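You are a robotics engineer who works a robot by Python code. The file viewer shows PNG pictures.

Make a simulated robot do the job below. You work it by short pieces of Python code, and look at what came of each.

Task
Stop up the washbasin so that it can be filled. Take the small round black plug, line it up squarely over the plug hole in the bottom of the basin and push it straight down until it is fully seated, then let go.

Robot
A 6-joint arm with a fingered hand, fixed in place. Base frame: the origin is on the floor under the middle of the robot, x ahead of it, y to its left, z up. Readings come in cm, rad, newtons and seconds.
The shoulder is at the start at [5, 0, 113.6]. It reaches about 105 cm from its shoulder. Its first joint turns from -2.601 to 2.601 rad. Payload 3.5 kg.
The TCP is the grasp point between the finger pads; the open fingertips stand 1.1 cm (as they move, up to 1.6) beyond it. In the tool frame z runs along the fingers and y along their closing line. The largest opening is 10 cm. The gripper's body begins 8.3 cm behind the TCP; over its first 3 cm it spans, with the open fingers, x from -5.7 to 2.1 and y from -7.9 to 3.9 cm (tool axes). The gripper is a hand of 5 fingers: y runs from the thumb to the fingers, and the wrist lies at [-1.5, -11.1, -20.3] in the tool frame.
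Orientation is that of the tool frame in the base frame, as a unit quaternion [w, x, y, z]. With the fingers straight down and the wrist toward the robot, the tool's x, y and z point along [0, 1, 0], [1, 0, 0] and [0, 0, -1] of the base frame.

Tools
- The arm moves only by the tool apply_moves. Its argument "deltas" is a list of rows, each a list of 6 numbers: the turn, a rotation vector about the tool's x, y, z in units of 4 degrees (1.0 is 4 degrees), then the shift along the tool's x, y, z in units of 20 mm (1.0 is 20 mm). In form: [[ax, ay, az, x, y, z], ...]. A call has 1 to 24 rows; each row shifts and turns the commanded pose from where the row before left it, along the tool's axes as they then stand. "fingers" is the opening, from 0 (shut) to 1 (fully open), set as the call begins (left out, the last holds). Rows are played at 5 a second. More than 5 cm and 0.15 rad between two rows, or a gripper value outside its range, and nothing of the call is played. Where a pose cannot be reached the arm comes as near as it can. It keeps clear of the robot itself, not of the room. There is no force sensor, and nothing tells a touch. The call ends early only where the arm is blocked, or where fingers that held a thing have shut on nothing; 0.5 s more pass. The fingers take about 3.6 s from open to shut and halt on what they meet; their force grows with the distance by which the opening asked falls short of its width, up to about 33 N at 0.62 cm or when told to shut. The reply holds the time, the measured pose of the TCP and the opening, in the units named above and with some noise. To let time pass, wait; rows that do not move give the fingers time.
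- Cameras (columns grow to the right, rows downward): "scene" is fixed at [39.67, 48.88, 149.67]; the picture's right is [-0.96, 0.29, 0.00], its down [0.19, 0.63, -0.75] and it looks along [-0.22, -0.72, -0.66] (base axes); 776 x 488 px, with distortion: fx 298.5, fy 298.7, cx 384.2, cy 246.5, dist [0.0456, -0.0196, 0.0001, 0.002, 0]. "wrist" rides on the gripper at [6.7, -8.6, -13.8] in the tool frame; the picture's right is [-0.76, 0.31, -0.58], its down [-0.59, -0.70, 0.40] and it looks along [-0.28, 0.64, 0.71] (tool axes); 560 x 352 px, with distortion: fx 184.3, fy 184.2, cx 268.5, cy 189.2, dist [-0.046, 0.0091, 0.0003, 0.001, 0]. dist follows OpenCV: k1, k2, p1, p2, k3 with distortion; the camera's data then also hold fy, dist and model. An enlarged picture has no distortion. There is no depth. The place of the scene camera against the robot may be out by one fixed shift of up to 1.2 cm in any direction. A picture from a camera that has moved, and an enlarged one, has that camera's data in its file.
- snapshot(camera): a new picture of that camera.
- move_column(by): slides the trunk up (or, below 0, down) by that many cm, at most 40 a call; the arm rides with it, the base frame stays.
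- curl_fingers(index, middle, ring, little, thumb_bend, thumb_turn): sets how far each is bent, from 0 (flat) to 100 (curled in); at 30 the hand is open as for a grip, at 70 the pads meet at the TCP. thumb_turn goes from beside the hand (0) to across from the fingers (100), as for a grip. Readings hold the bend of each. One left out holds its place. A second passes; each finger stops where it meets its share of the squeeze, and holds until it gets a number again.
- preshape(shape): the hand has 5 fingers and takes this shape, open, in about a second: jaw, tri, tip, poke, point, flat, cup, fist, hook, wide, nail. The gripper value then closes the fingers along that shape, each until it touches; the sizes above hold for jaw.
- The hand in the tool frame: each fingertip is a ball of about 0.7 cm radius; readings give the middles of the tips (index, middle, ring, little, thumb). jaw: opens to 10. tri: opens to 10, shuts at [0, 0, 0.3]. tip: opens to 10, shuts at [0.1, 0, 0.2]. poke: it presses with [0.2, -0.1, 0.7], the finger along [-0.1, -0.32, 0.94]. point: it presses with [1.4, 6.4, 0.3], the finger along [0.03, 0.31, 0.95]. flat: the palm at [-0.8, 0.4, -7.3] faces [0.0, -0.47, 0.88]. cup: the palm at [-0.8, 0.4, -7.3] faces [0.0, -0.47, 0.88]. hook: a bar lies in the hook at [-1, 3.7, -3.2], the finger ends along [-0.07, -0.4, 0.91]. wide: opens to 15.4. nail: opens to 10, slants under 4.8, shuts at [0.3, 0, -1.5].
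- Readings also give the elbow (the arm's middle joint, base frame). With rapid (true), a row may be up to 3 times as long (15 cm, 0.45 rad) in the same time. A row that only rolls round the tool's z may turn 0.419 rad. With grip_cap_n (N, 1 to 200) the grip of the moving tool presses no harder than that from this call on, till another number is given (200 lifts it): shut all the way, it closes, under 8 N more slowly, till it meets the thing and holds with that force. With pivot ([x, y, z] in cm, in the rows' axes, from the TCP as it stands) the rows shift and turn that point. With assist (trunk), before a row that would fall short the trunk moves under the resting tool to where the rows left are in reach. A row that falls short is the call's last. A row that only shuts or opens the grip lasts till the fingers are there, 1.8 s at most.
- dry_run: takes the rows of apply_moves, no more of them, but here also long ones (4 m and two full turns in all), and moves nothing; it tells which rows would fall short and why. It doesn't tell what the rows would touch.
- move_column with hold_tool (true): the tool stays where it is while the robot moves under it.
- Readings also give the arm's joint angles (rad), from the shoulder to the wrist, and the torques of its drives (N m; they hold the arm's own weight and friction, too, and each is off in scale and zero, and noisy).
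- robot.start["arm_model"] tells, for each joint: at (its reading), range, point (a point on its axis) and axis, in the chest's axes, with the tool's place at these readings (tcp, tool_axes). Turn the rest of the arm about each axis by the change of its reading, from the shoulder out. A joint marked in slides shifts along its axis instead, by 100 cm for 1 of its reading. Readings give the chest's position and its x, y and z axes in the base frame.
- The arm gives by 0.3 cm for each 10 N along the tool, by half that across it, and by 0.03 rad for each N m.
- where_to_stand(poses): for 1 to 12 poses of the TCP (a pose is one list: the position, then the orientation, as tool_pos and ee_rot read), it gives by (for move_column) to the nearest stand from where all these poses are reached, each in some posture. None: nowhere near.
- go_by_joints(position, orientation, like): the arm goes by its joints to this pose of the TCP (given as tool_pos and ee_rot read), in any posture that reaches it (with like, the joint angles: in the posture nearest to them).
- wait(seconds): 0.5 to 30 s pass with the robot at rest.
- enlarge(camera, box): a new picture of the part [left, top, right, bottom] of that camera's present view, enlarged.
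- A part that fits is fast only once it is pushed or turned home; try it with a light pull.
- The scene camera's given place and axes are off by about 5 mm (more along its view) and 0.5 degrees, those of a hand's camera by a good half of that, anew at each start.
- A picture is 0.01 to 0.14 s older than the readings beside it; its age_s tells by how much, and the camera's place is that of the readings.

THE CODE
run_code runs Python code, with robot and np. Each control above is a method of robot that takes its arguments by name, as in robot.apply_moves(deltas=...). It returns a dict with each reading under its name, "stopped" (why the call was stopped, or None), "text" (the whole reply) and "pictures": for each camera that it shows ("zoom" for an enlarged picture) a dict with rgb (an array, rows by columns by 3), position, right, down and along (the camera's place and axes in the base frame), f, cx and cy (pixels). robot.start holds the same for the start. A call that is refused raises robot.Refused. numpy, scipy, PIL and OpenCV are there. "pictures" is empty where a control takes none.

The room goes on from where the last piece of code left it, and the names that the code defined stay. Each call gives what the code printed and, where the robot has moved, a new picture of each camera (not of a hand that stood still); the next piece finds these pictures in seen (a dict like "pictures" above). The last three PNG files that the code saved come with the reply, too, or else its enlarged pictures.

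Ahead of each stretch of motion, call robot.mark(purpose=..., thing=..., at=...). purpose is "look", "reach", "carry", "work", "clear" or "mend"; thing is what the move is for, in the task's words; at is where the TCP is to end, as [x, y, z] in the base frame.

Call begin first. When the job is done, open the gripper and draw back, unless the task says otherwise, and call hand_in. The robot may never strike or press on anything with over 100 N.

Request:
begin()

```text
The code runs in /workdir/runs/start0.
t: 0.0
tool_pos: [28.29, -68.79, 103.99]
ee_rot: [0.0, 0.707, 0.707, 0.0]
opening: 9.96
shape: jaw
bend: [30.0, 30.0, 30.0, 30.0, 30.0, 98.0]
fingertips: [[0.57, 5.55, 0.01], [-1.09, 5.72, 0.39], [-2.78, 5.71, 0.05], [-4.34, 5.25, -2.14], [-0.05, -5.71, 0.3]]
joint angles: [1.398, 1.721, 0.0, 0.241, 0.635, -1.588, -1.344]
joint torques: [0.25, 21.03, 0.74, 3.94, 0.72, 0.28, 0.03]
elbow: [15.64, -60.24, 122.73]
trunk travel left (down, up): [-63.1, 7.9]
chest position: [-0.1, -0.1, 113.55]
chest axes: [[1.0, 0.0, 0.0002], [0.0, 1.0, 0.001], [-0.0002, -0.001, 1.0]]
at 0 s; pictures: scene, wrist
```

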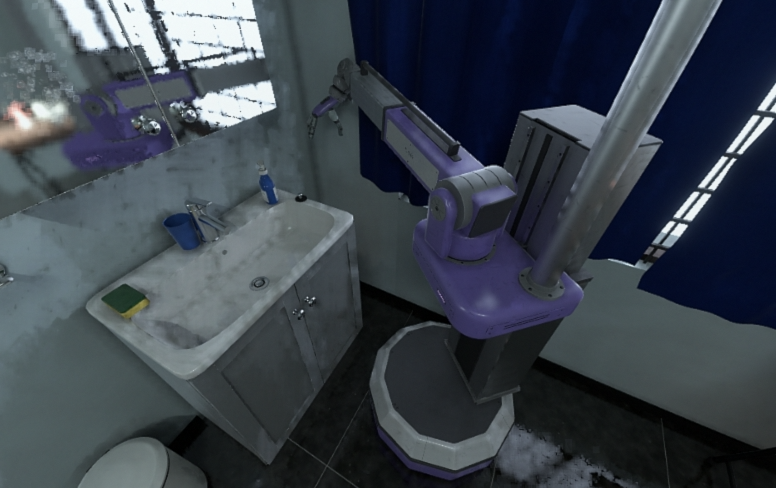

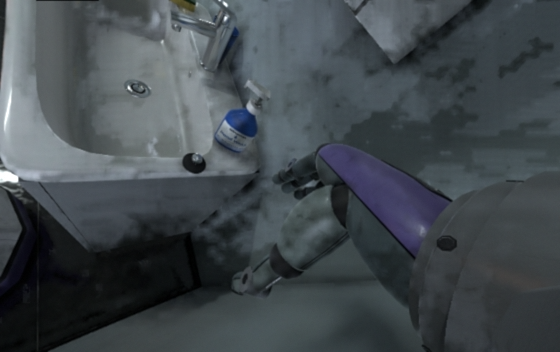

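```python
import numpy as np, cv2
from PIL import Image
S=robot.start
print(S.keys())
print(S['arm_model'])
for k,p in S['pictures'].items():
    print(k,{a:b for a,b in p.items() if a!='rgb'})
z1=robot.enlarge(camera='scene',box=[270,175,330,220])['pictures']
z2=robot.enlarge(camera='wrist',box=[165,140,225,185])['pictures']
z3=robot.enlarge(camera='wrist',box=[110,65,170,110])['pictures']
print(z1.keys())
for z in (z1,z2,z3):
    print({a:b for a,b in z['zoom'].items() if a!='rgb'}, z['zoom']['rgb'].shape)
```

```text
dict_keys(['stopped', 'text', 't', 'tool_pos', 'ee_rot', 'opening', 'shape', 'bend', 'fingertips', 'joint angles', 'joint torques', 'elbow', 'trunk travel left (down, up)', 'chest position', 'chest axes', 'pictures', 'arm_model'])
{'at': [1.39853, 1.72002, 0.0, 0.24033, 0.6346, -1.58755, -1.3439], 'range': [[-2.56563, 2.56563], [0.66323, 2.40855], [0.0, 0.0], [0.0, 0.33161], [-2.86234, 2.86234], [-2.00713, 2.00713], [-3.00197, 3.00197]], 'point': [[5.02, 0.1, -12.97], [5.03, 0.11, 0.03], [11.13, -34.95, 5.42], [15.55, -60.31, 9.31], [15.55, -60.31, 9.31], [17.24, -70.05, 10.81], [21.15, -70.05, 5.62]], 'axis': [[-0.0002, -0.001, -1.0], [-0.9852, -0.1715, 0.0004], [0.0, 0.0, 0.0], [0.1696, -0.9741, 0.1496], [0.1696, -0.9741, 0.1496], [-0.7784, -0.2255, -0.5858], [0.6015, -0.0009, -0.7989]], 'slides': [False, False, False, True, False, False, False], 'tcp': [28.35, -68.57, -9.49], 'tool_axes': [[0.0001, 1.0, -0.001], [1.0, -0.0001, -0.0004], [-0.0004, -0.001, -1.0]]}
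scene {'position': array([ 39.67,  48.88, 149.67]), 'right': array([-0.9579,  0.2871,  0.    ]), 'down': array([ 0.1901,  0.6342, -0.7494]), 'along': array([-0.2152, -0.7179, -0.6621]), 'f': 298.5, 'cx': 384.2, 'cy': 246.5, 'fy': 298.7, 'dist': array([ 0.0456, -0.0196,  0.0001,  0.002 ,  0.    ]), 'model': 'radial', 'age_s': 0.058}
wrist {'position': array([ 19.57, -62.21, 117.62]), 'right': array([ 0.307 , -0.758 ,  0.5756]), 'down': array([-0.7026, -0.5883, -0.4001]), 'along': array([ 0.6419, -0.2816, -0.7131]), 'f': 184.3, 'cx': 268.5, 'cy': 189.2, 'fy': 184.2, 'dist': array([-0.046 ,  0.0091,  0.0003,  0.001 ,  0.    ]), 'model': 'radial', 'age_s': 0.034}
dict_keys(['zoom'])
{'position': array([ 39.67,  48.88, 149.67]), 'right': array([-0.9579,  0.2871,  0.    ]), 'down': array([ 0.1901,  0.6342, -0.7494]), 'along': array([-0.2152, -0.7179, -0.6621]), 'f': 3241.6, 'cx': 1299.1, 'cy': 773.7, 'age_s': 0.058} (487, 776, 3)
{'position': array([ 19.57, -62.21, 117.62]), 'right': array([ 0.307 , -0.758 ,  0.5756]), 'down': array([-0.7026, -0.5883, -0.4001]), 'along': array([ 0.6419, -0.2816, -0.7131]), 'f': 1403.4, 'cx': 847.8, 'cy': 382.0, 'age_s': 0.034} (350, 560, 3)
{'position': array([ 19.57, -62.21, 117.62]), 'right': array([ 0.307 , -0.758 ,  0.5756]), 'down': array([-0.7026, -0.5883, -0.4001]), 'along': array([ 0.6419, -0.2816, -0.7131]), 'f': 1304.7, 'cx': 1226.2, 'cy': 923.5, 'age_s': 0.034} (350, 560, 3)
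at 0 s; pictures: 002_zoom.png, 003_zoom.png, 004_zoom.png
```

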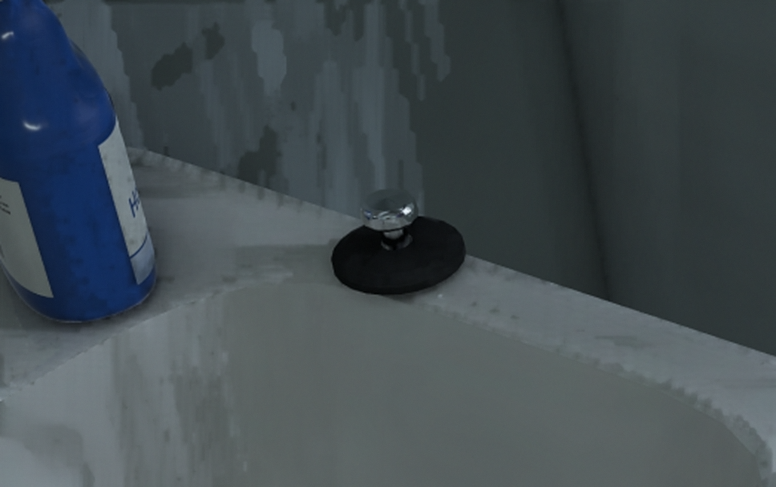

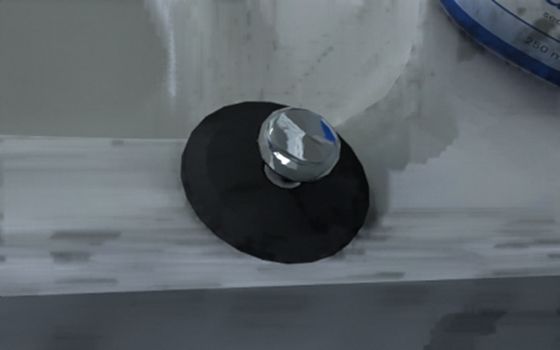

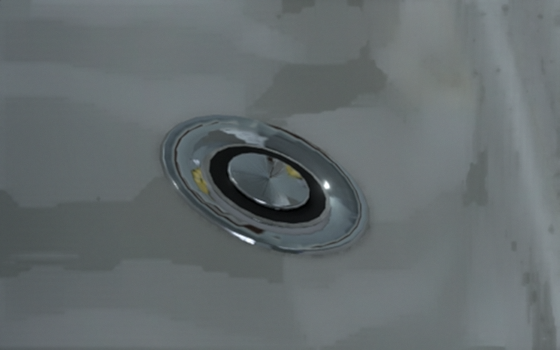

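```python
z4=robot.enlarge(camera='scene',box=[230,262,290,307])['pictures']
z5=robot.enlarge(camera='scene',box=[80,150,380,390])['pictures']
z6=robot.enlarge(camera='wrist',box=[0,0,300,200])['pictures']
for z in (z4,z5,z6):
    print({a:b for a,b in z['zoom'].items() if a!='rgb'}, z['zoom']['rgb'].shape)
```

```text
{'position': array([ 39.67,  48.88, 149.67]), 'right': array([-0.9579,  0.2871,  0.    ]), 'down': array([ 0.1901,  0.6342, -0.7494]), 'along': array([-0.2152, -0.7179, -0.6621]), 'f': 3241.6, 'cx': 1728.7, 'cy': -166.4, 'age_s': 0.058} (487, 776, 3)
{'position': array([ 39.67,  48.88, 149.67]), 'right': array([-0.9579,  0.2871,  0.    ]), 'down': array([ 0.1901,  0.6342, -0.7494]), 'along': array([-0.2152, -0.7179, -0.6621]), 'f': 611.1, 'cx': 697.5, 'cy': 196.4, 'age_s': 0.058} (487, 776, 3)
{'position': array([ 19.57, -62.21, 117.62]), 'right': array([ 0.307 , -0.758 ,  0.5756]), 'down': array([-0.7026, -0.5883, -0.4001]), 'along': array([ 0.6419, -0.2816, -0.7131]), 'f': 305.3, 'cx': 490.1, 'cy': 331.1, 'age_s': 0.034} (350, 560, 3)
at 0 s; pictures: 005_zoom.png, 006_zoom.png, 007_zoom.png
```

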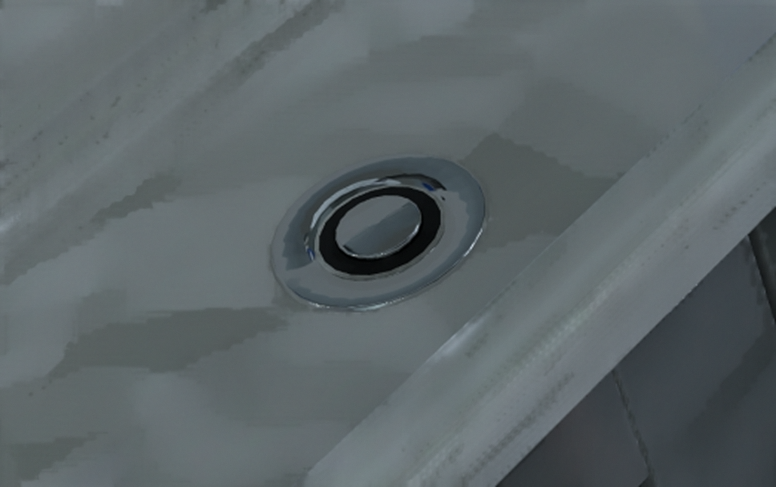

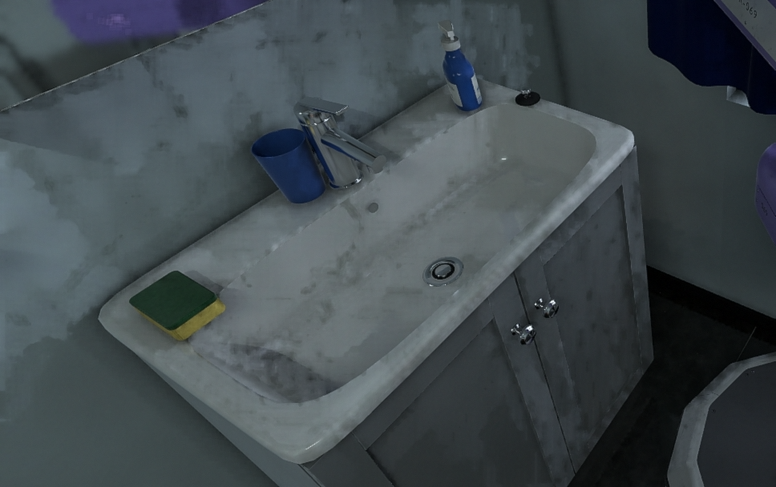

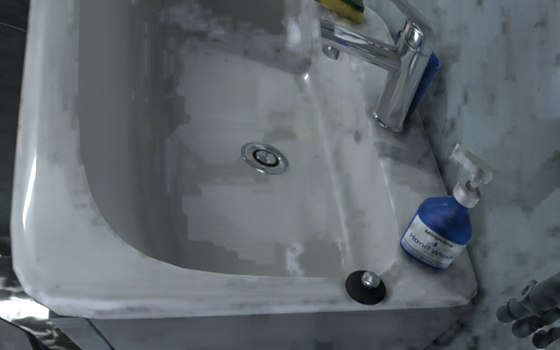

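```python
def ray(p,u,v):
    if 'dist' in p:
        K=np.array([[p['f'],0,p['cx']],[0,p.get('fy',p['f']),p['cy']],[0,0,1]])
        x,y=cv2.undistortPoints(np.array([[[u,v]]],float),K,np.array(p['dist'],float))[0,0]
    else:
        x=(u-p['cx'])/p['f']; y=(v-p['cy'])/p['f']
    d=p['along']+x*p['right']+y*p['down']
    return np.array(p['position'],float), d/np.linalg.norm(d)
def proj(p,X):
    X=np.atleast_2d(X)-p['position']
    c=np.stack([X@p['right'],X@p['down'],X@p['along']],1)
    if 'dist' in p:
        K=np.array([[p['f'],0,p['cx']],[0,p.get('fy',p['f']),p['cy']],[0,0,1]])
        return cv2.projectPoints(c,np.zeros(3),np.zeros(3),K,np.array(p['dist'],float))[0][:,0]
    return np.stack([p['cx']+p['f']*c[:,0]/c[:,2],p['cy']+p['f']*c[:,1]/c[:,2]],1)
def tri(*rs):
    A=np.zeros((3,3));b=np.zeros(3)
    for o,d in rs:
        M=np.eye(3)-np.outer(d,d);A+=M;b+=M@o
    X=np.linalg.solve(A,b)
    return X,[round(float(np.linalg.norm(np.cross(X-o,d))),2) for o,d in rs]
def onz(r,z):
    o,d=r; return o+d*(z-o[2])/d[2]
np.set_printoptions(precision=2,suppress=True)
Z1,Z2,Z3,Z4,Z5,Z6=[z['zoom'] for z in (z1,z2,z3,z4,z5,z6)]
print('knob top',tri(ray(Z1,389,203),ray(Z2,303,139)))
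print('knob base',tri(ray(Z1,396,242),ray(Z2,284,173)))
print('disc',tri(ray(Z1,398,254),ray(Z2,276,182)))
print('hole ring',tri(ray(Z4,379,232),ray(Z3,264,184)))
print('hole cap',tri(ray(Z4,378,226),ray(Z3,269,180)))
print('spout tip',tri(ray(Z5,378,170),ray(Z6,331,54)))
print('overflow',tri(ray(Z5,373,207),ray(Z6,357,136)))
print('tap base',tri(ray(Z5,346,178),ray(Z6,390,121)))
print('bottle collar',tri(ray(Z5,452,45),ray(Z6,467,194)))
print('bottle top',tri(ray(Z5,446,23),ray(Z6,480,168)))
for nm,Z,pts,z in (('plug',Z1,[(332,262),(466,246)],85),('plugw',Z2,[(182,170),(370,195),(260,101),(290,264)],85)):
    print(nm,[onz(ray(Z,*q),z) for q in pts])
```

```text
knob top (array([ 42.07, -58.2 ,  87.31]), [0.02, 0.02])
knob base (array([ 42.1 , -58.22,  85.64]), [0.0, 0.0])
disc (array([ 42.1 , -58.17,  85.15]), [0.03, 0.03])
hole ring (array([ 61.42, -30.73,  70.67]), [0.07, 0.07])
hole cap (array([ 61.45, -30.83,  70.91]), [0.14, 0.14])
spout tip (array([ 65.84, -35.35,  90.59]), [0.16, 0.16])
overflow (array([ 70.26, -39.7 ,  80.09]), [0.01, 0.01])
tap base (array([ 73.21, -42.73,  84.78]), [0.05, 0.05])
bottle collar (array([ 53.22, -60.78,  96.88]), [0.04, 0.04])
bottle top (array([ 52.95, -60.44, 100.89]), [0.43, 0.43])
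plug [array([ 44.49, -58.59,  85.  ]), array([ 39.67, -58.27,  85.  ])]
plugw [array([ 40.8 , -56.33,  85.  ]), array([ 43.62, -60.12,  85.  ]), array([ 43.98, -56.47,  85.  ]), array([ 40.36, -59.73,  85.  ])]
at 0 s; pictures: none, as the robot has not moved
```

```python
def rect(p,z,x0,x1,y0,y1,s):
    xs=np.arange(x1,x0,-1/s); ys=np.arange(y1,y0,-1/s)
    X,Y=np.meshgrid(xs,ys,indexing='ij')
    uv=proj(p,np.stack([X.ravel(),Y.ravel(),np.full(X.size,z)],1)).reshape(X.shape+(2,)).astype(np.float32)
    im=cv2.remap(np.ascontiguousarray(p['rgb']),uv[...,0],uv[...,1],cv2.INTER_LINEAR)
    return im
def grid(im,x0,x1,y0,y1,s,step):
    im=im.copy()
    for x in np.arange(np.ceil(x0/step)*step,x1,step):
        r=int(round((x1-x)*s)); cv2.line(im,(0,r),(im.shape[1],r),(255,255,0),1) if False else None
        cv2.putText(im,'%g'%x,(0,r),0,0.4,(255,255,0),1)
        for y in np.arange(np.ceil(y0/step)*step,y1,step):
            cv2.circle(im,(int(round((y1-y)*s)),r),1,(255,0,0),-1)
    for y in np.arange(np.ceil(y0/step)*step,y1,step):
        c=int((y1-y)*s); cv2.putText(im,'%g'%y,(c,10),0,0.4,(255,255,0),1)
    return im
def br(im,g=0.6): return (255*(im/255.)**g).astype(np.uint8)
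a=(20,110,-80,20,8)
Image.fromarray(grid(br(rect(Z5,84.5,*a)),*a,10)).save('r1.png')
a=(55,68,-37,-24,40)
Image.fromarray(np.hstack([grid(br(rect(Z,70.7,*a)),*a,1) for Z in (Z4,Z3)])).save('r2.png')
im=np.hstack([cv2.resize(br(Z1['rgb'][160:320,310:490],0.45),None,fx=3.5,fy=3.5,interpolation=cv2.INTER_CUBIC),cv2.resize(br(Z2['rgb'][80:280,165:385],0.45),None,fx=2.8,fy=2.8,interpolation=cv2.INTER_CUBIC)])
Image.fromarray(im).save('r3.png')
```

```text
at 0 s; pictures: r1.png, r2.png, r3.png
```

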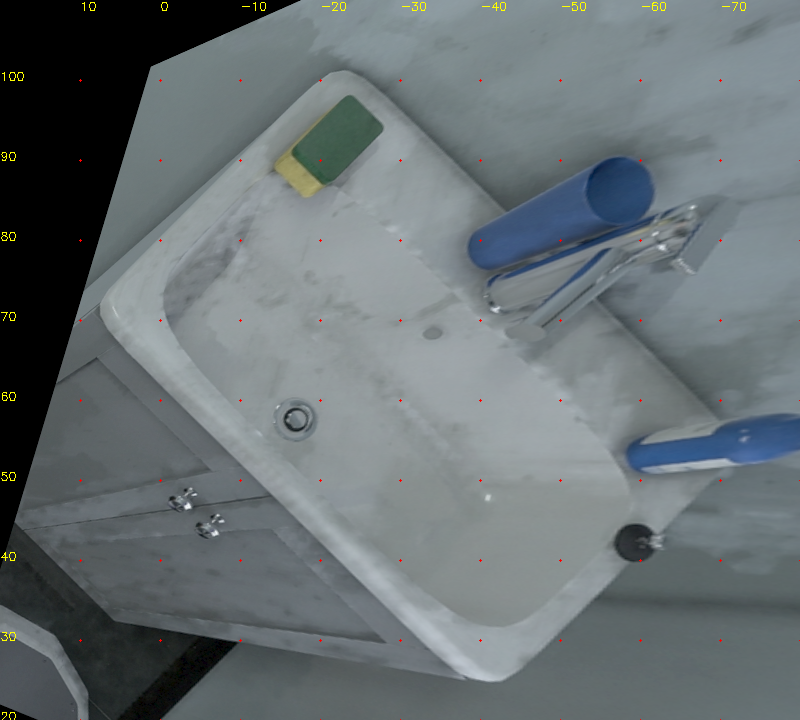

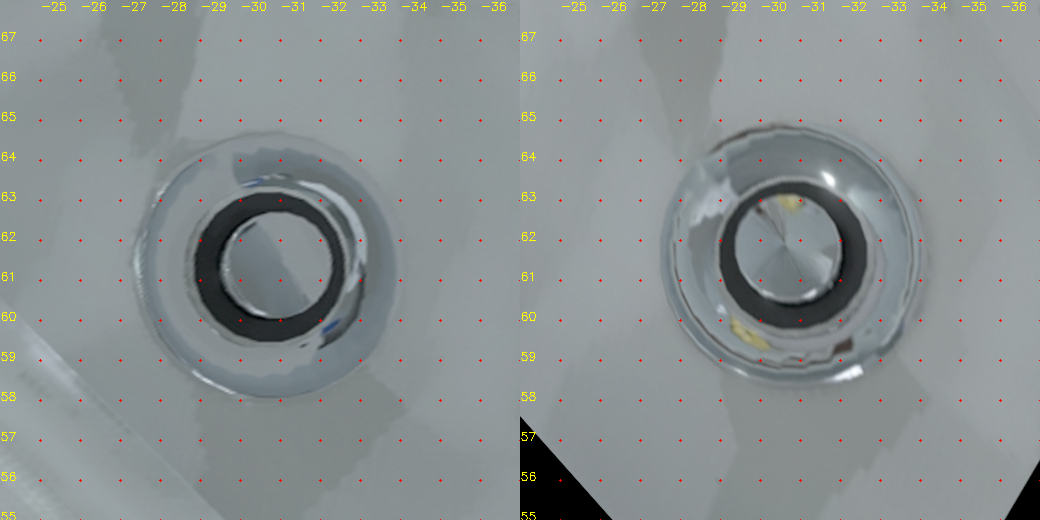

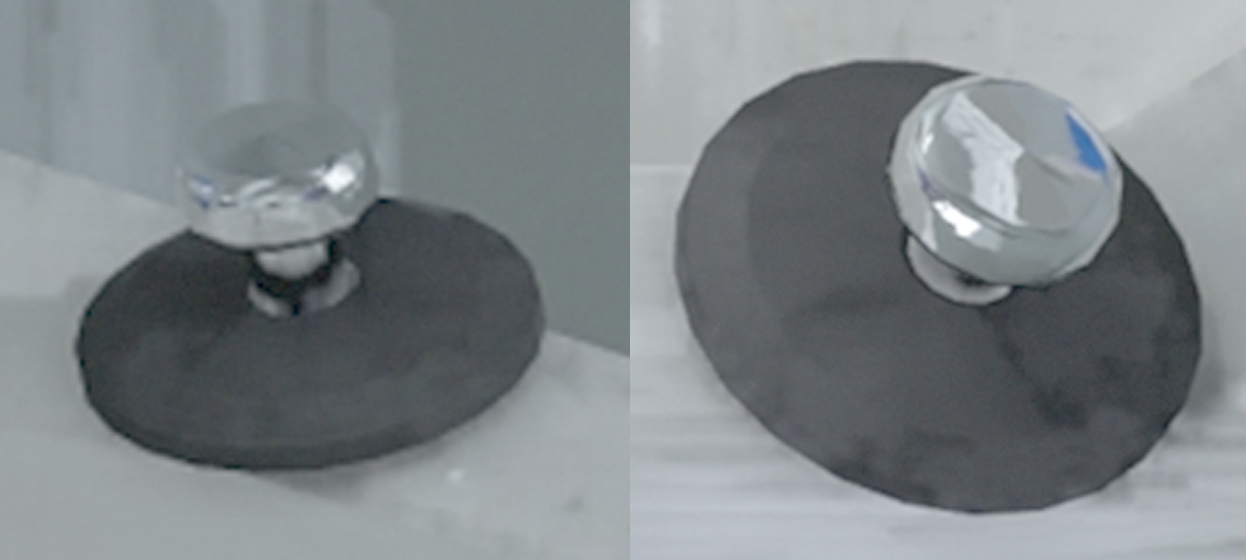

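```python
from scipy.spatial.transform import Rotation as Rot, Slerp
from scipy.interpolate import PchipInterpolator, CubicSpline
def q2R(q): return Rot.from_quat([q[1],q[2],q[3],q[0]]).as_matrix()
def R2q(R):
    q=Rot.from_matrix(R).as_quat(); return [q[3],q[0],q[1],q[2]]
R0=np.array([[0,1,0],[1,0,0],[0,0,-1.]]).T
def Ryaw(d): return Rot.from_euler('z',d,degrees=True).as_matrix()@R0
def rows_from(poses,p,R):
    out=[]
    for p2,R2 in poses:
        rv=Rot.from_matrix(R.T@R2).as_rotvec()
        out.append([float(a) for a in list(np.degrees(rv)/4)+list(R.T@(np.array(p2)-p)/2)])
        p,R=np.array(p2,float),R2
    return out
def bez(P,t):
    P=[np.array(a,float) for a in P]
    while len(P)>1: P=[a*(1-t)+b*t for a,b in zip(P[:-1],P[1:])]
    return P[0]
def path(ctrl,Ra,Rb,n,ease=True):
    sl=Slerp([0,1],Rot.from_matrix([Ra,Rb])); out=[]
    for i in range(1,n+1):
        t=i/n
        if ease: t=0.5*t+0.5*(3*t*t-2*t**3)
        out.append((bez(ctrl,t),sl(min(t,1)).as_matrix()))
    return out
def show(r):
    for k in ('stopped','t','tool_pos','ee_rot','opening','bend','fingertips','joint angles','joint torques','chest position'): print(k,r.get(k) if not isinstance(r.get(k),np.ndarray) else r.get(k).tolist())
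cp=np.array(S['tool_pos'],float); cR=R0.copy()
poses=path([cp,[36,-62,102],[42.1,-58.2,99],[42.1,-58.2,93]],cR,Ryaw(-30),12)
rows=rows_from(poses,cp,cR)
print(np.array(rows))
print(robot.dry_run(deltas=rows)['text'])
long=[poses[-1],([42.1,-58.2,86.5],Ryaw(-30)),([42.1,-58.2,92],Ryaw(-30)),([52,-35,88],Ryaw(-20)),([61.4,-30.75,77],Ryaw(-10)),([61.4,-30.75,71],Ryaw(-10))]
print(robot.dry_run(deltas=rows_from(long,cp,cR))['text'])
zz=robot.enlarge(camera='scene',box=[280,50,410,150])
zb=robot.enlarge(camera='scene',box=[230,150,330,215])['pictures']['zoom']
zc=robot.enlarge(camera='wrist',box=[170,70,310,180])['pictures']['zoom']
```

```text
[[0.   0.   0.39 0.51 0.59 0.16]
 [0.   0.   0.52 0.67 0.75 0.23]
 [0.   0.   0.62 0.77 0.83 0.29]
 [0.   0.   0.7  0.83 0.84 0.37]
 [0.   0.   0.75 0.83 0.79 0.44]
 [0.   0.   0.78 0.77 0.69 0.51]
 [0.   0.   0.78 0.67 0.55 0.58]
 [0.   0.   0.75 0.53 0.41 0.63]
 [0.   0.   0.7  0.38 0.27 0.65]
 [0.   0.   0.62 0.23 0.15 0.63]
 [0.   0.   0.52 0.11 0.06 0.57]
 [0.   0.   0.39 0.02 0.01 0.45]]
every row is in reach
fingertips at the last pose, as now bent (base frame): [[47.2, -60.3, 93.0], [46.5, -61.9, 92.6], [45.7, -63.4, 93.0], [44.6, -64.5, 95.1], [37.1, -55.2, 92.7]]
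every row is in reach
fingertips at the last pose, as now bent (base frame): [[67.0, -31.0, 71.0], [66.9, -32.7, 70.6], [66.6, -34.4, 71.0], [65.9, -35.8, 73.1], [55.7, -29.6, 70.7]]
at 0 s; pictures: scene, wrist, 010_zoom.png, 011_zoom.png, 012_zoom.png
```

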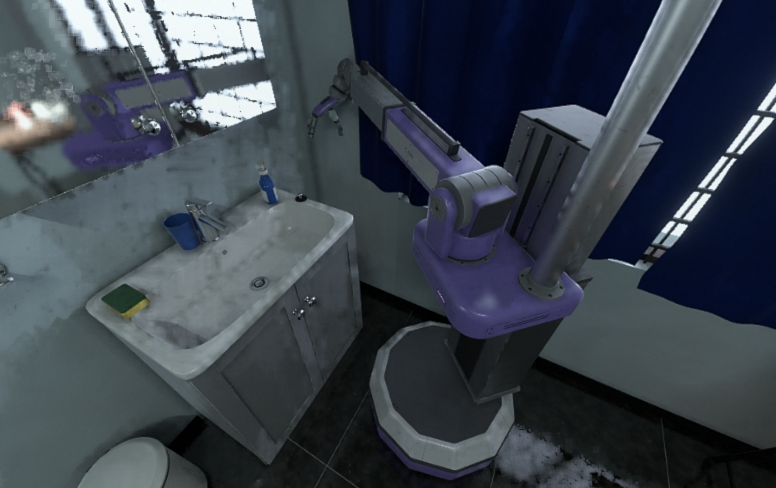

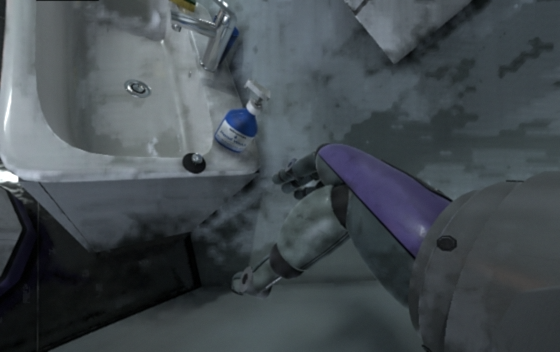

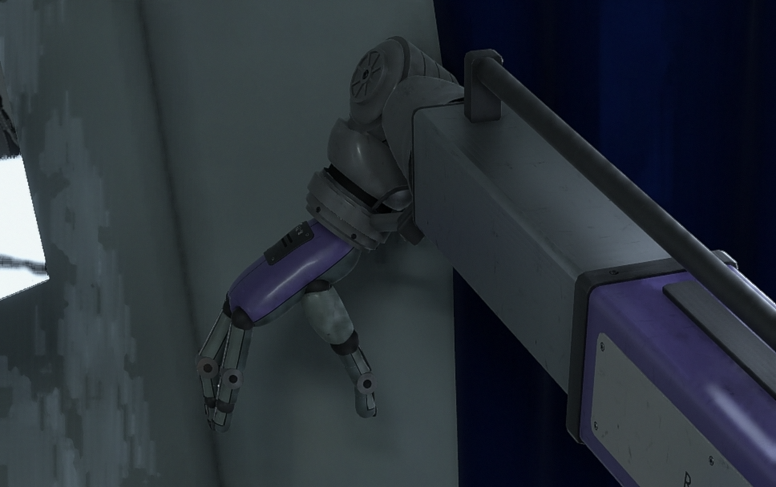

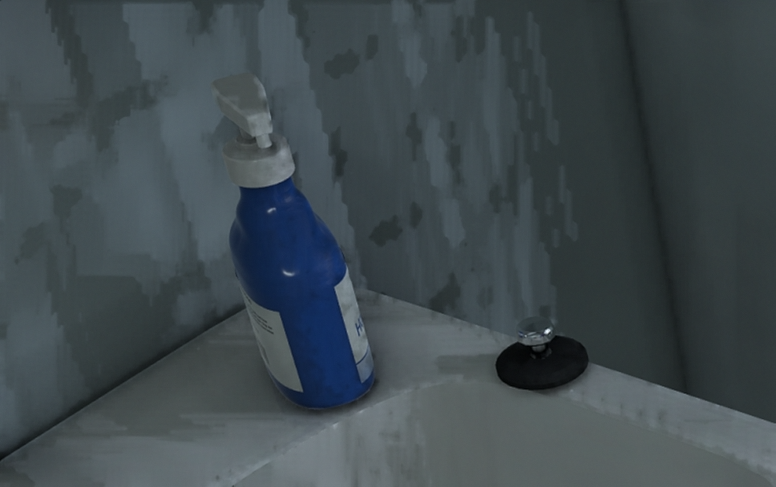

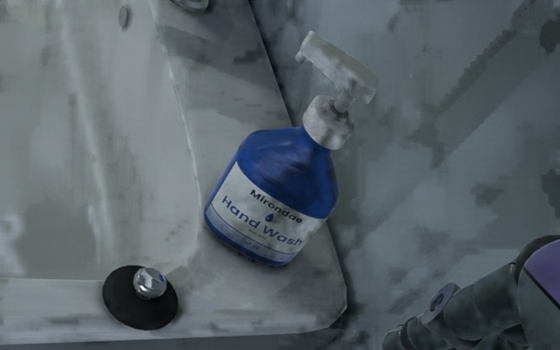

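```python
log=[]
def go(poses,**kw):
    global cp,cR,last
    r=robot.apply_moves(deltas=rows_from(poses,cp,cR),**kw)
    cp,cR=np.array(poses[-1][0],float),poses[-1][1]
    last=r; log.append(r); show(r); print('cmd',cp,np.round(R2q(cR),4).tolist())
    return r
robot.mark(purpose='reach',thing='small round black plug',at=[42.1,-58.2,92])
r=robot.preshape(shape='tri'); show(r)
poses=path([cp,[35,-62,102],[42.1,-58.2,97],[42.1,-58.2,92]],cR,Ryaw(-45),12)
r=go(poses,fingers=0.4)
```

```text
stopped None
t 0.9
tool_pos [28.29, -68.8, 104.0]
ee_rot [0.0, 0.707, 0.707, 0.0]
opening 9.98
bend [31.0, 30.0, 90.0, 91.0, 29.0, 98.0]
fingertips [[0.97, 5.6, 0.04], [-0.89, 5.71, 0.37], [-2.41, -1.51, -3.52], [-3.53, -1.45, -4.15], [-0.05, -5.71, 0.3]]
joint angles [1.398, 1.719, 0.0, 0.241, 0.635, -1.588, -1.344]
joint torques [0.41, 21.12, 0.59, 3.94, 0.77, 0.26, 0.04]
chest position [-0.1, -0.11, 113.55]
stopped None
t 4.3
tool_pos [42.15, -58.1, 92.05]
ee_rot [-0.002, 0.924, 0.384, 0.001]
opening 3.99
bend [54.0, 54.0, 94.0, 96.0, 54.0, 100.0]
fingertips [[0.9, 2.64, 0.4], [-0.87, 2.7, 0.46], [-2.42, -1.72, -4.09], [-3.33, -1.64, -4.93], [-0.01, -2.75, 0.27]]
joint angles [1.068, 1.552, 0.0, 0.105, 0.211, -0.937, -0.353]
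joint torques [0.42, 18.44, 1.12, -0.91, 0.14, 0.76, 0.05]
chest position [-0.06, -0.06, 113.55]
cmd [ 42.1 -58.2  92. ] [0.0, 0.9239, 0.3827, 0.0]
at 4 s; pictures: scene, wrist
```

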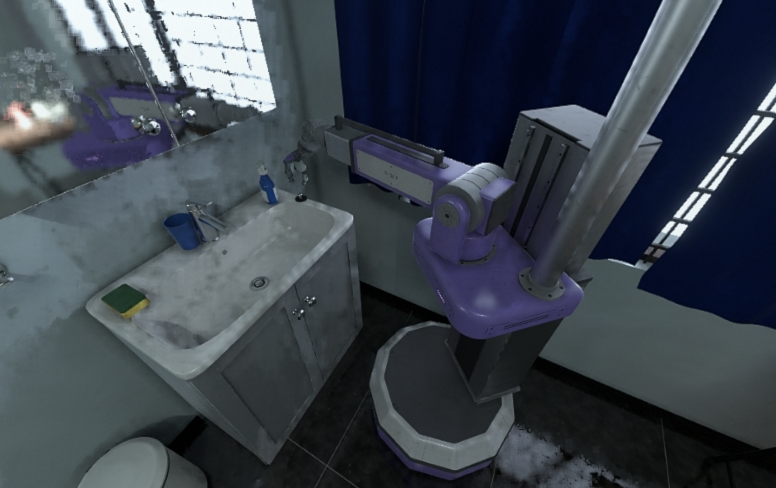

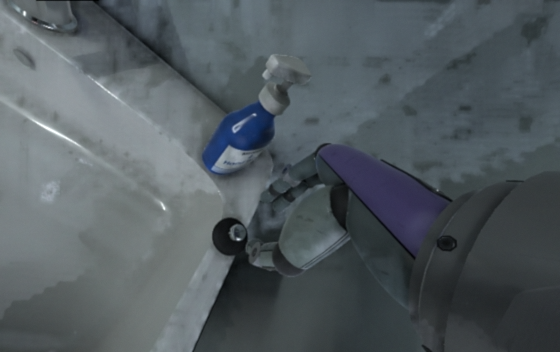

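```python
def zoom(cam,box): return robot.enlarge(camera=cam,box=[int(round(b)) for b in box])['pictures']['zoom']
A1=zoom('wrist',[195,213,270,260])
A2=zoom('wrist',[190,180,330,280])
A3=zoom('scene',[255,150,345,210])
W1=seen['wrist']
for Z in (A1,A2,A3): print({a:b for a,b in Z.items() if a!='rgb'})
def tips(r): return np.array(r['tool_pos'])+np.array(r['fingertips'])@q2R(r['ee_rot']).T
def circ(c,rad,n=64,R=np.eye(3)):
    t=np.linspace(0,2*np.pi,n,endpoint=False)
    return np.array(c)+rad*(np.outer(np.cos(t),R[:,0])+np.outer(np.sin(t),R[:,1]))
def overlay(Z,circles=(),balls=(),s=2,g=0.55):
    im=cv2.resize(br(Z['rgb'],g),None,fx=s,fy=s,interpolation=cv2.INTER_CUBIC)
    for C in circles:
        for u in proj(Z,C): cv2.circle(im,tuple(int(round(a)) for a in (u+0.5)*s-0.5),1,(255,0,0),-1)
    for b in balls:
        u=proj(Z,b)[0]; d=(b-Z['position'])@Z['along']
        cv2.circle(im,tuple(int(round(a)) for a in (u+0.5)*s-0.5),int(0.7*Z['f']/d*s),(0,255,0),1)
    return im
cs=[circ([42.1,-58.2,85.15],2.4),circ([42.1,-58.2,87.2],1.0,32),circ([42.1,-58.2,86.7],1.0,32)]
T=tips(last)[[0,1,4]]
for i,Z in enumerate((A1,A2,A3)): Image.fromarray(overlay(Z,cs,T,s=2 if i<2 else 1.5)).save(f'o{i}.png')
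```

```text
{'position': array([ 40.78, -47.32, 105.82]), 'right': array([-0.32, -0.75,  0.58]), 'down': array([-0.91,  0.08, -0.4 ]), 'along': array([ 0.25, -0.65, -0.71]), 'f': 1341.9, 'cx': 546.2, 'cy': -173.4, 'age_s': 0.022}
{'position': array([ 40.78, -47.32, 105.82]), 'right': array([-0.32, -0.75,  0.58]), 'down': array([-0.91,  0.08, -0.4 ]), 'along': array([ 0.25, -0.65, -0.71]), 'f': 633.0, 'cx': 310.4, 'cy': 32.0, 'age_s': 0.022}
{'position': array([ 39.67,  48.88, 149.67]), 'right': array([-0.96,  0.29,  0.  ]), 'down': array([ 0.19,  0.63, -0.75]), 'along': array([-0.22, -0.72, -0.66]), 'f': 2436.8, 'cx': 1071.9, 'cy': 783.5, 'age_s': 0.078}
at 4 s; pictures: o0.png, o1.png, o2.png
```

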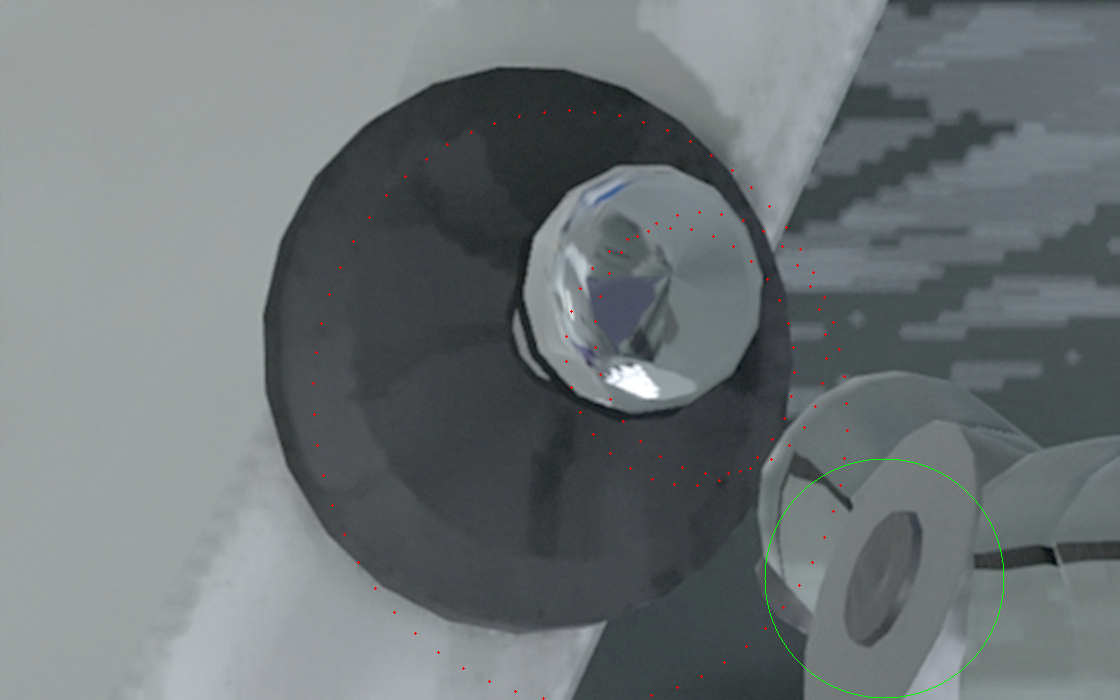

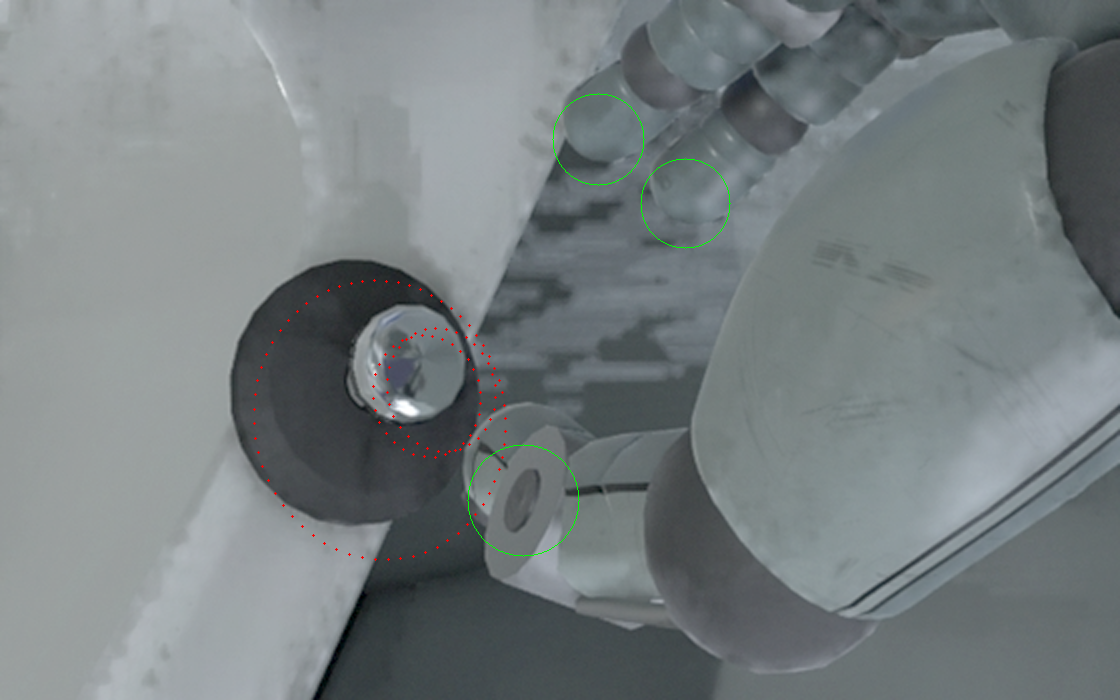

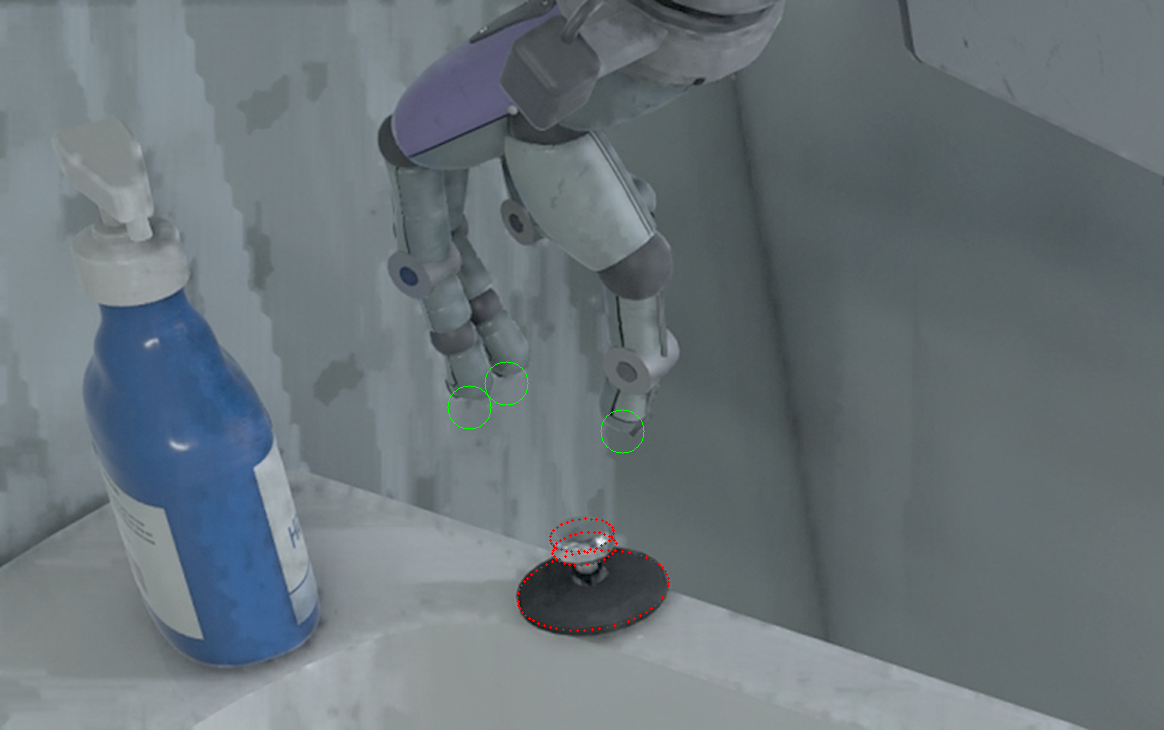

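```python
A4=zoom('wrist',[170,45,350,180])
A5=zoom('wrist',[0,20,90,85])
A6=zoom('wrist',[250,178,310,216])
A7=zoom('scene',[280,168,320,193])
A8=zoom('scene',[200,232,250,264])
def up(Z,s,g=0.55): return cv2.resize(br(Z['rgb'],g),None,fx=s,fy=s,interpolation=cv2.INTER_CUBIC)
Image.fromarray(np.vstack([up(A4,2),up(zc,2)])).save('o0.png')
Image.fromarray(np.vstack([up(A5,2),up(A6,2)])).save('o1.png')
Image.fromarray(np.vstack([up(A7,1),up(A8,1)])).save('o2.png')
```

```text
at 4 s; pictures: o0.png, o1.png, o2.png
```

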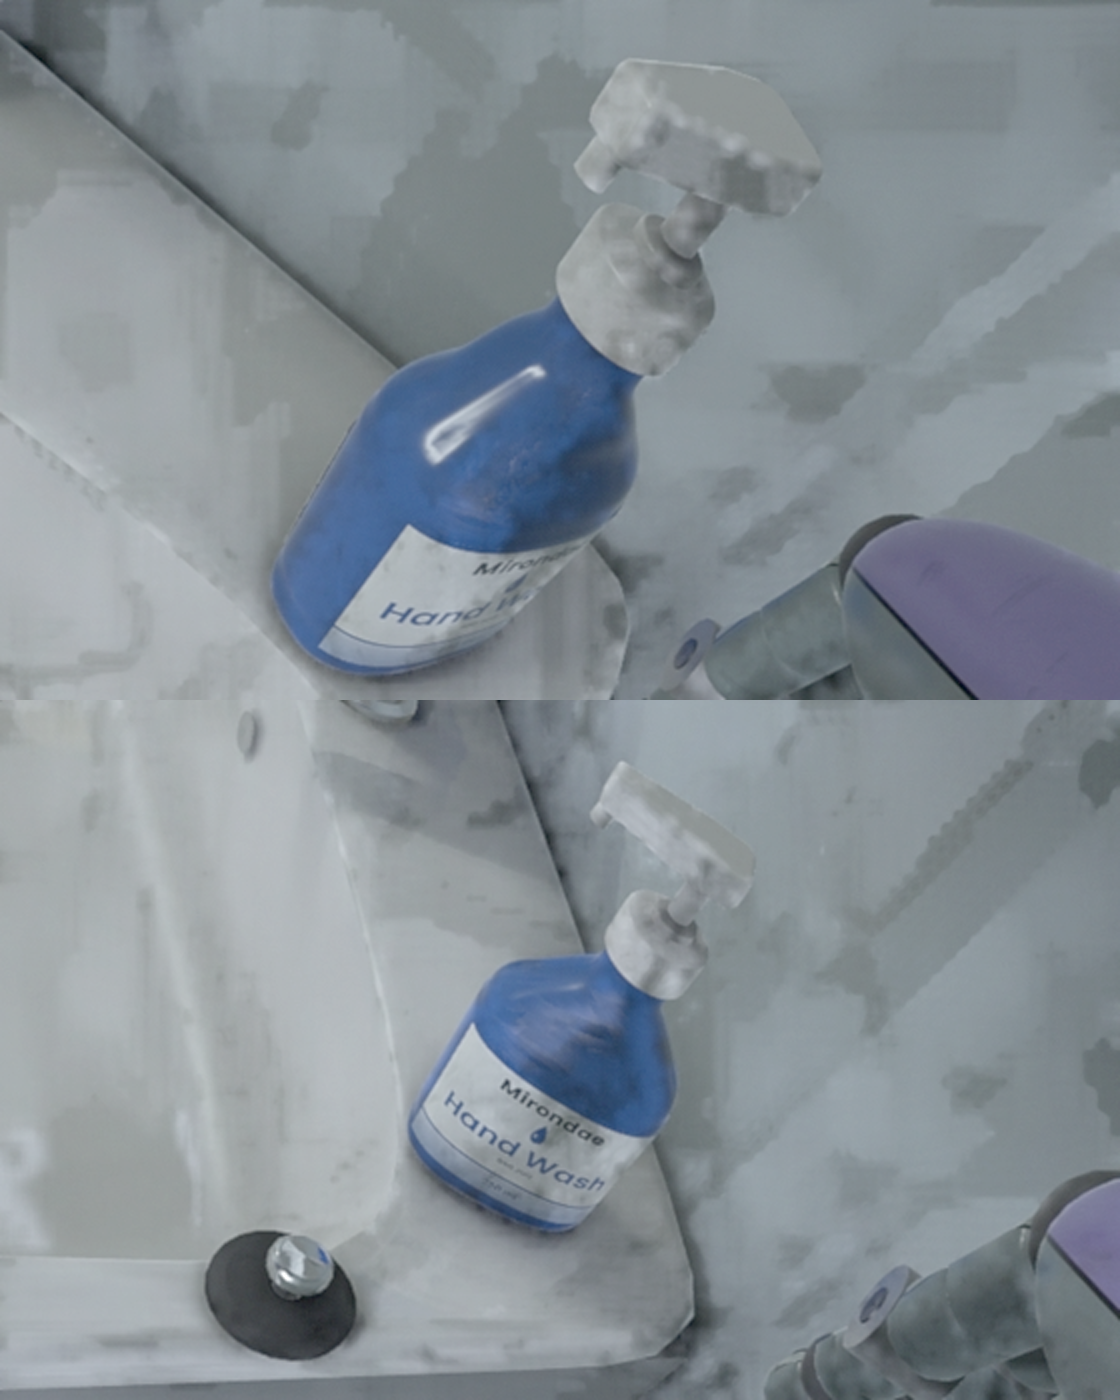

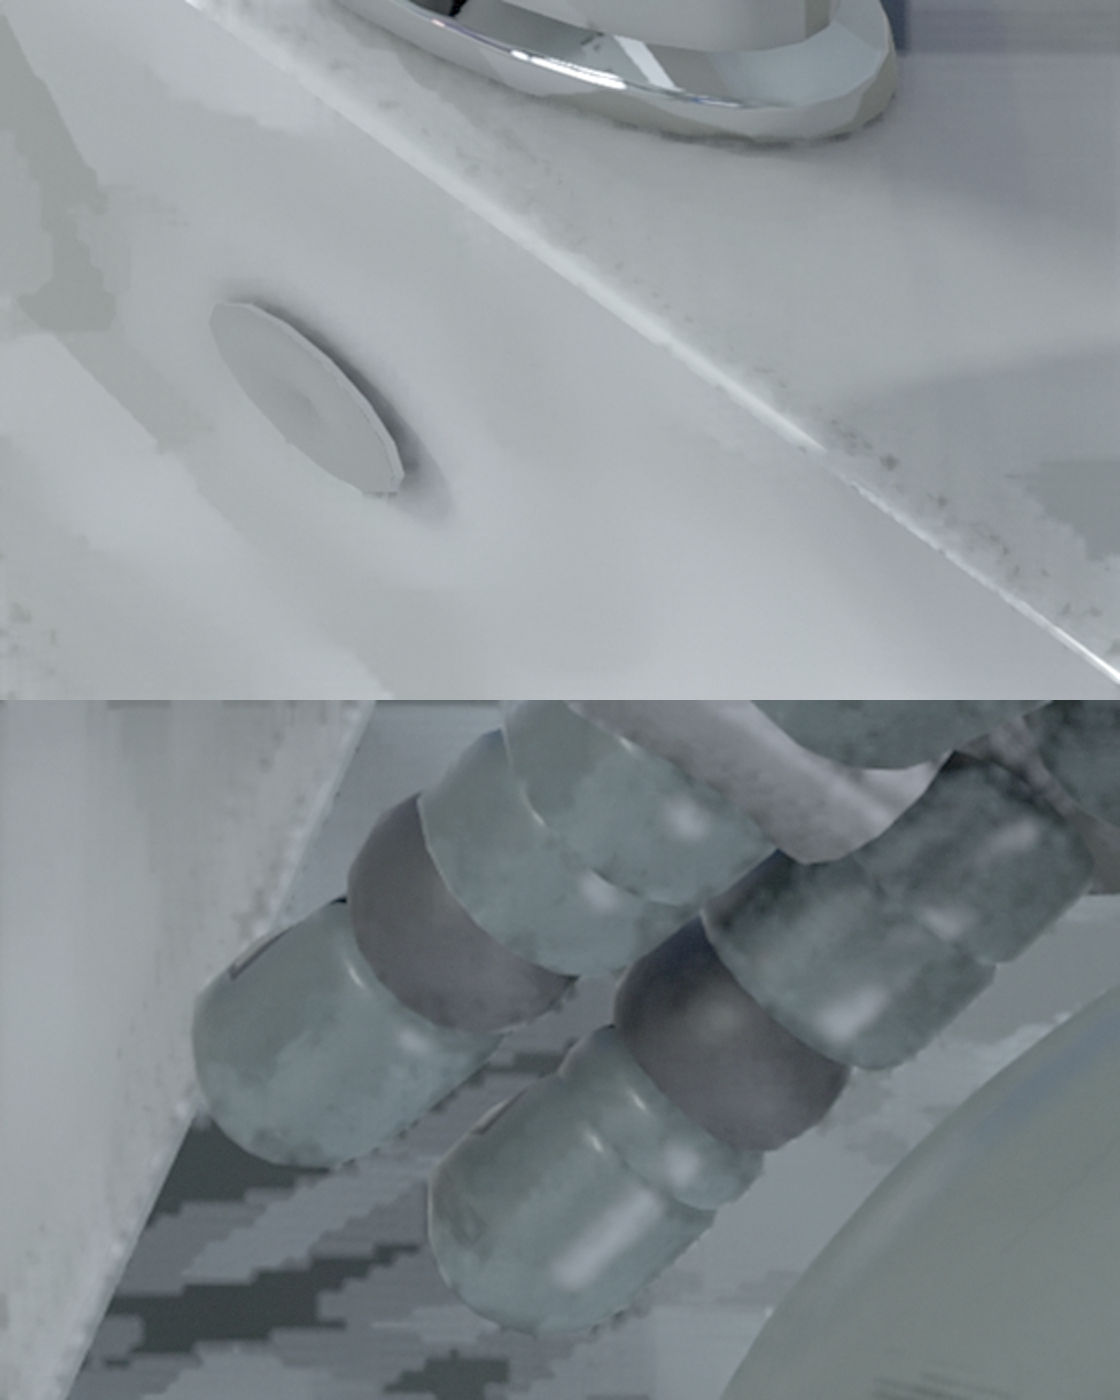

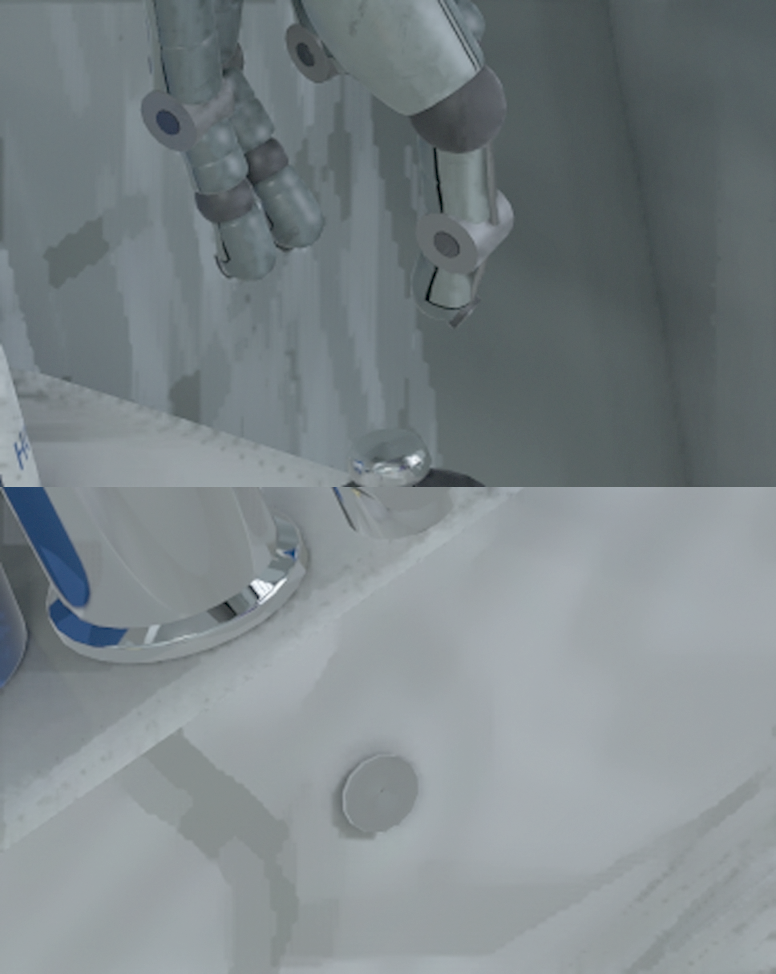

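```python
from scipy.optimize import least_squares
def corr(p,d):
    Rc=np.stack([p['right'],p['down'],p['along']],1)
    U,_,Vt=np.linalg.svd(Rc); Rc=U@Vt
    R2=Rc@Rot.from_rotvec(d[3:6]).as_matrix()
    q=dict(p); q['position']=p['position']+Rc@d[:3]; q['right'],q['down'],q['along']=R2.T
    return q
def iss(p): return abs(p['position'][2]-149.67)<0.1
h=lambda u,v,s=2:((u+0.5)/s-0.5,(v+0.5)/s-0.5)
obs={ 'over':[(A5,h(304,401),1.5),(zc,h(247,35),1),(A8,(381,307),1.5)],
 'lab1':[(A4,h(410,525),.7),(zc,h(473,323),.7),(Z1,(99,146),1.5)],
 'lab2':[(A4,h(318,649),.7),(zc,h(415,437),1.5),(Z1,(136,284),1.5)],
 'noz':[(A4,h(588,178),1.5),(zc,h(598,118),1.5),(zb,(265,145),2)],
 'knob':[(A1,h(672,268),1.5),(Z2,(304.7,134.0),1.5),(Z1,(387.1,198.8),1.5)],
 'cap':[(Z4,(378,226),1.5),(Z3,(269,179),1.5)],
 'pip':[(A4,h(686,653),1),(A7,(168,122),1.5)],
 'tip_':[(A1,h(882,578),2),(A7,(447,243),1.5)],
 'idx':[(A6,h(315,345),6),(A7,(248,254),3)],
 'mid':[(A6,h(548,515),6),(A7,(296,222),3)],
 'thm':[(A7,(445,293),4)]}
T=tips(last); known={'idx':(T[0],.12),'mid':(T[1],.12),'thm':(T[4],.15)}
def ba(obs,known):
    names=list(obs)
    def res(x):
        ds,dw=x[:6],x[6:12]; P=x[12:].reshape(-1,3); r=[]
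        r+=list(ds/np.array([.8,.8,1,.008,.008,.008])); r+=list(dw/np.array([.22,.22,.3,.004,.004,.004]))
        for n,X in zip(names,P):
            for p,uv,s in obs[n]:
                s2=np.hypot(s,p['f']*(0.0002 if iss(p) else 0.001))
                r+=list((proj(corr(p,ds if iss(p) else dw),X)[0]-uv)/s2)
            if n in known: r+=list((X-known[n][0])/known[n][1])
        return np.array(r)
    P0=[known[n][0] if n in known else tri(*[ray(p,*uv) for p,uv,s in obs[n]])[0] for n in names]
    s=least_squares(res,np.r_[np.zeros(12),np.ravel(P0)],x_scale='jac')
    sd=np.sqrt(np.diag(np.linalg.inv(s.jac.T@s.jac)))
    print('cost',s.cost,len(s.fun)-len(s.x)); print('ds',s.x[:3],np.degrees(s.x[3:6])); print('dw',s.x[6:9],np.degrees(s.x[9:12]),sd[6:9])
    for i,n in enumerate(names): print(n,s.x[12+3*i:15+3*i],sd[12+3*i:15+3*i], known[n][0] if n in known else '')
    return s.x[:6],s.x[6:12],dict(zip(names,s.x[12:].reshape(-1,3))),s
ds,dw,PT,s=ba(obs,known)
print(s.fun)
C=lambda p:corr(p,ds if iss(p) else dw)
k=PT['knob']
cs=[circ(k-[0,0,2.3],2.4),circ(k-[0,0,0.3],1.0,32),circ(k-[0,0,0.8],1.0,32)]
for i,Z in enumerate((A1,Z2,Z1)): Image.fromarray(overlay(C(Z),cs,[],s=2)).save(f'o{i}.png')
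```

```text
cost 12.24437587029995 28
ds [-0.36 -0.04  0.16] [-0.44  0.04  0.13]
dw [-0.05  0.27 -0.33] [-0.01 -0.02  0.02] [0.09 0.09 0.19]
over [ 70.55 -39.31  79.45] [0.19 0.16 0.19] 
lab1 [ 51.49 -57.44  90.79] [0.08 0.11 0.12] 
lab2 [ 51.56 -57.56  84.92] [0.08 0.12 0.14] 
noz [ 52.76 -57.29  98.79] [0.1  0.12 0.14] 
knob [ 42.45 -58.11  86.63] [0.07 0.1  0.12] 
cap [ 61.74 -30.41  70.4 ] [0.17 0.2  0.24] 
pip [ 45.79 -59.21  95.46] [0.08 0.17 0.15] 
tip_ [ 39.96 -54.75  93.67] [0.08 0.14 0.14] 
idx [ 44.68 -59.39  91.67] [0.07 0.1  0.09] [ 44.66 -59.32  91.65]
mid [ 43.45 -60.7   91.63] [0.07 0.1  0.09] [ 43.45 -60.62  91.58]
thm [ 40.23 -56.11  91.68] [0.1  0.14 0.11] [ 40.19 -56.17  91.79]
[-0.46 -0.05  0.16 -0.97  0.09  0.28 -0.22  1.22 -1.09 -0.06 -0.08  0.1
  0.13 -0.21 -0.44  0.14  0.05  0.04 -0.41  0.08  0.15  0.29 -0.07 -0.51
  1.5  -0.6  -0.41 -2.38  0.96  1.72  0.01 -0.37 -0.11  0.45  0.32  0.1
 -0.4   1.    0.9  -0.06 -1.01 -0.28 -0.41 -0.2  -0.55  0.43  0.02 -0.04
  0.03  0.03 -0.03 -0.06  0.12 -0.03 -0.6   0.18  0.08 -0.39  0.18 -0.52
  0.18 -0.66  0.26 -0.07 -0.26 -0.01 -0.64  0.43  0.07 -0.55  0.23  0.4
 -0.72]
at 4 s; pictures: o0.png, o1.png, o2.png
```

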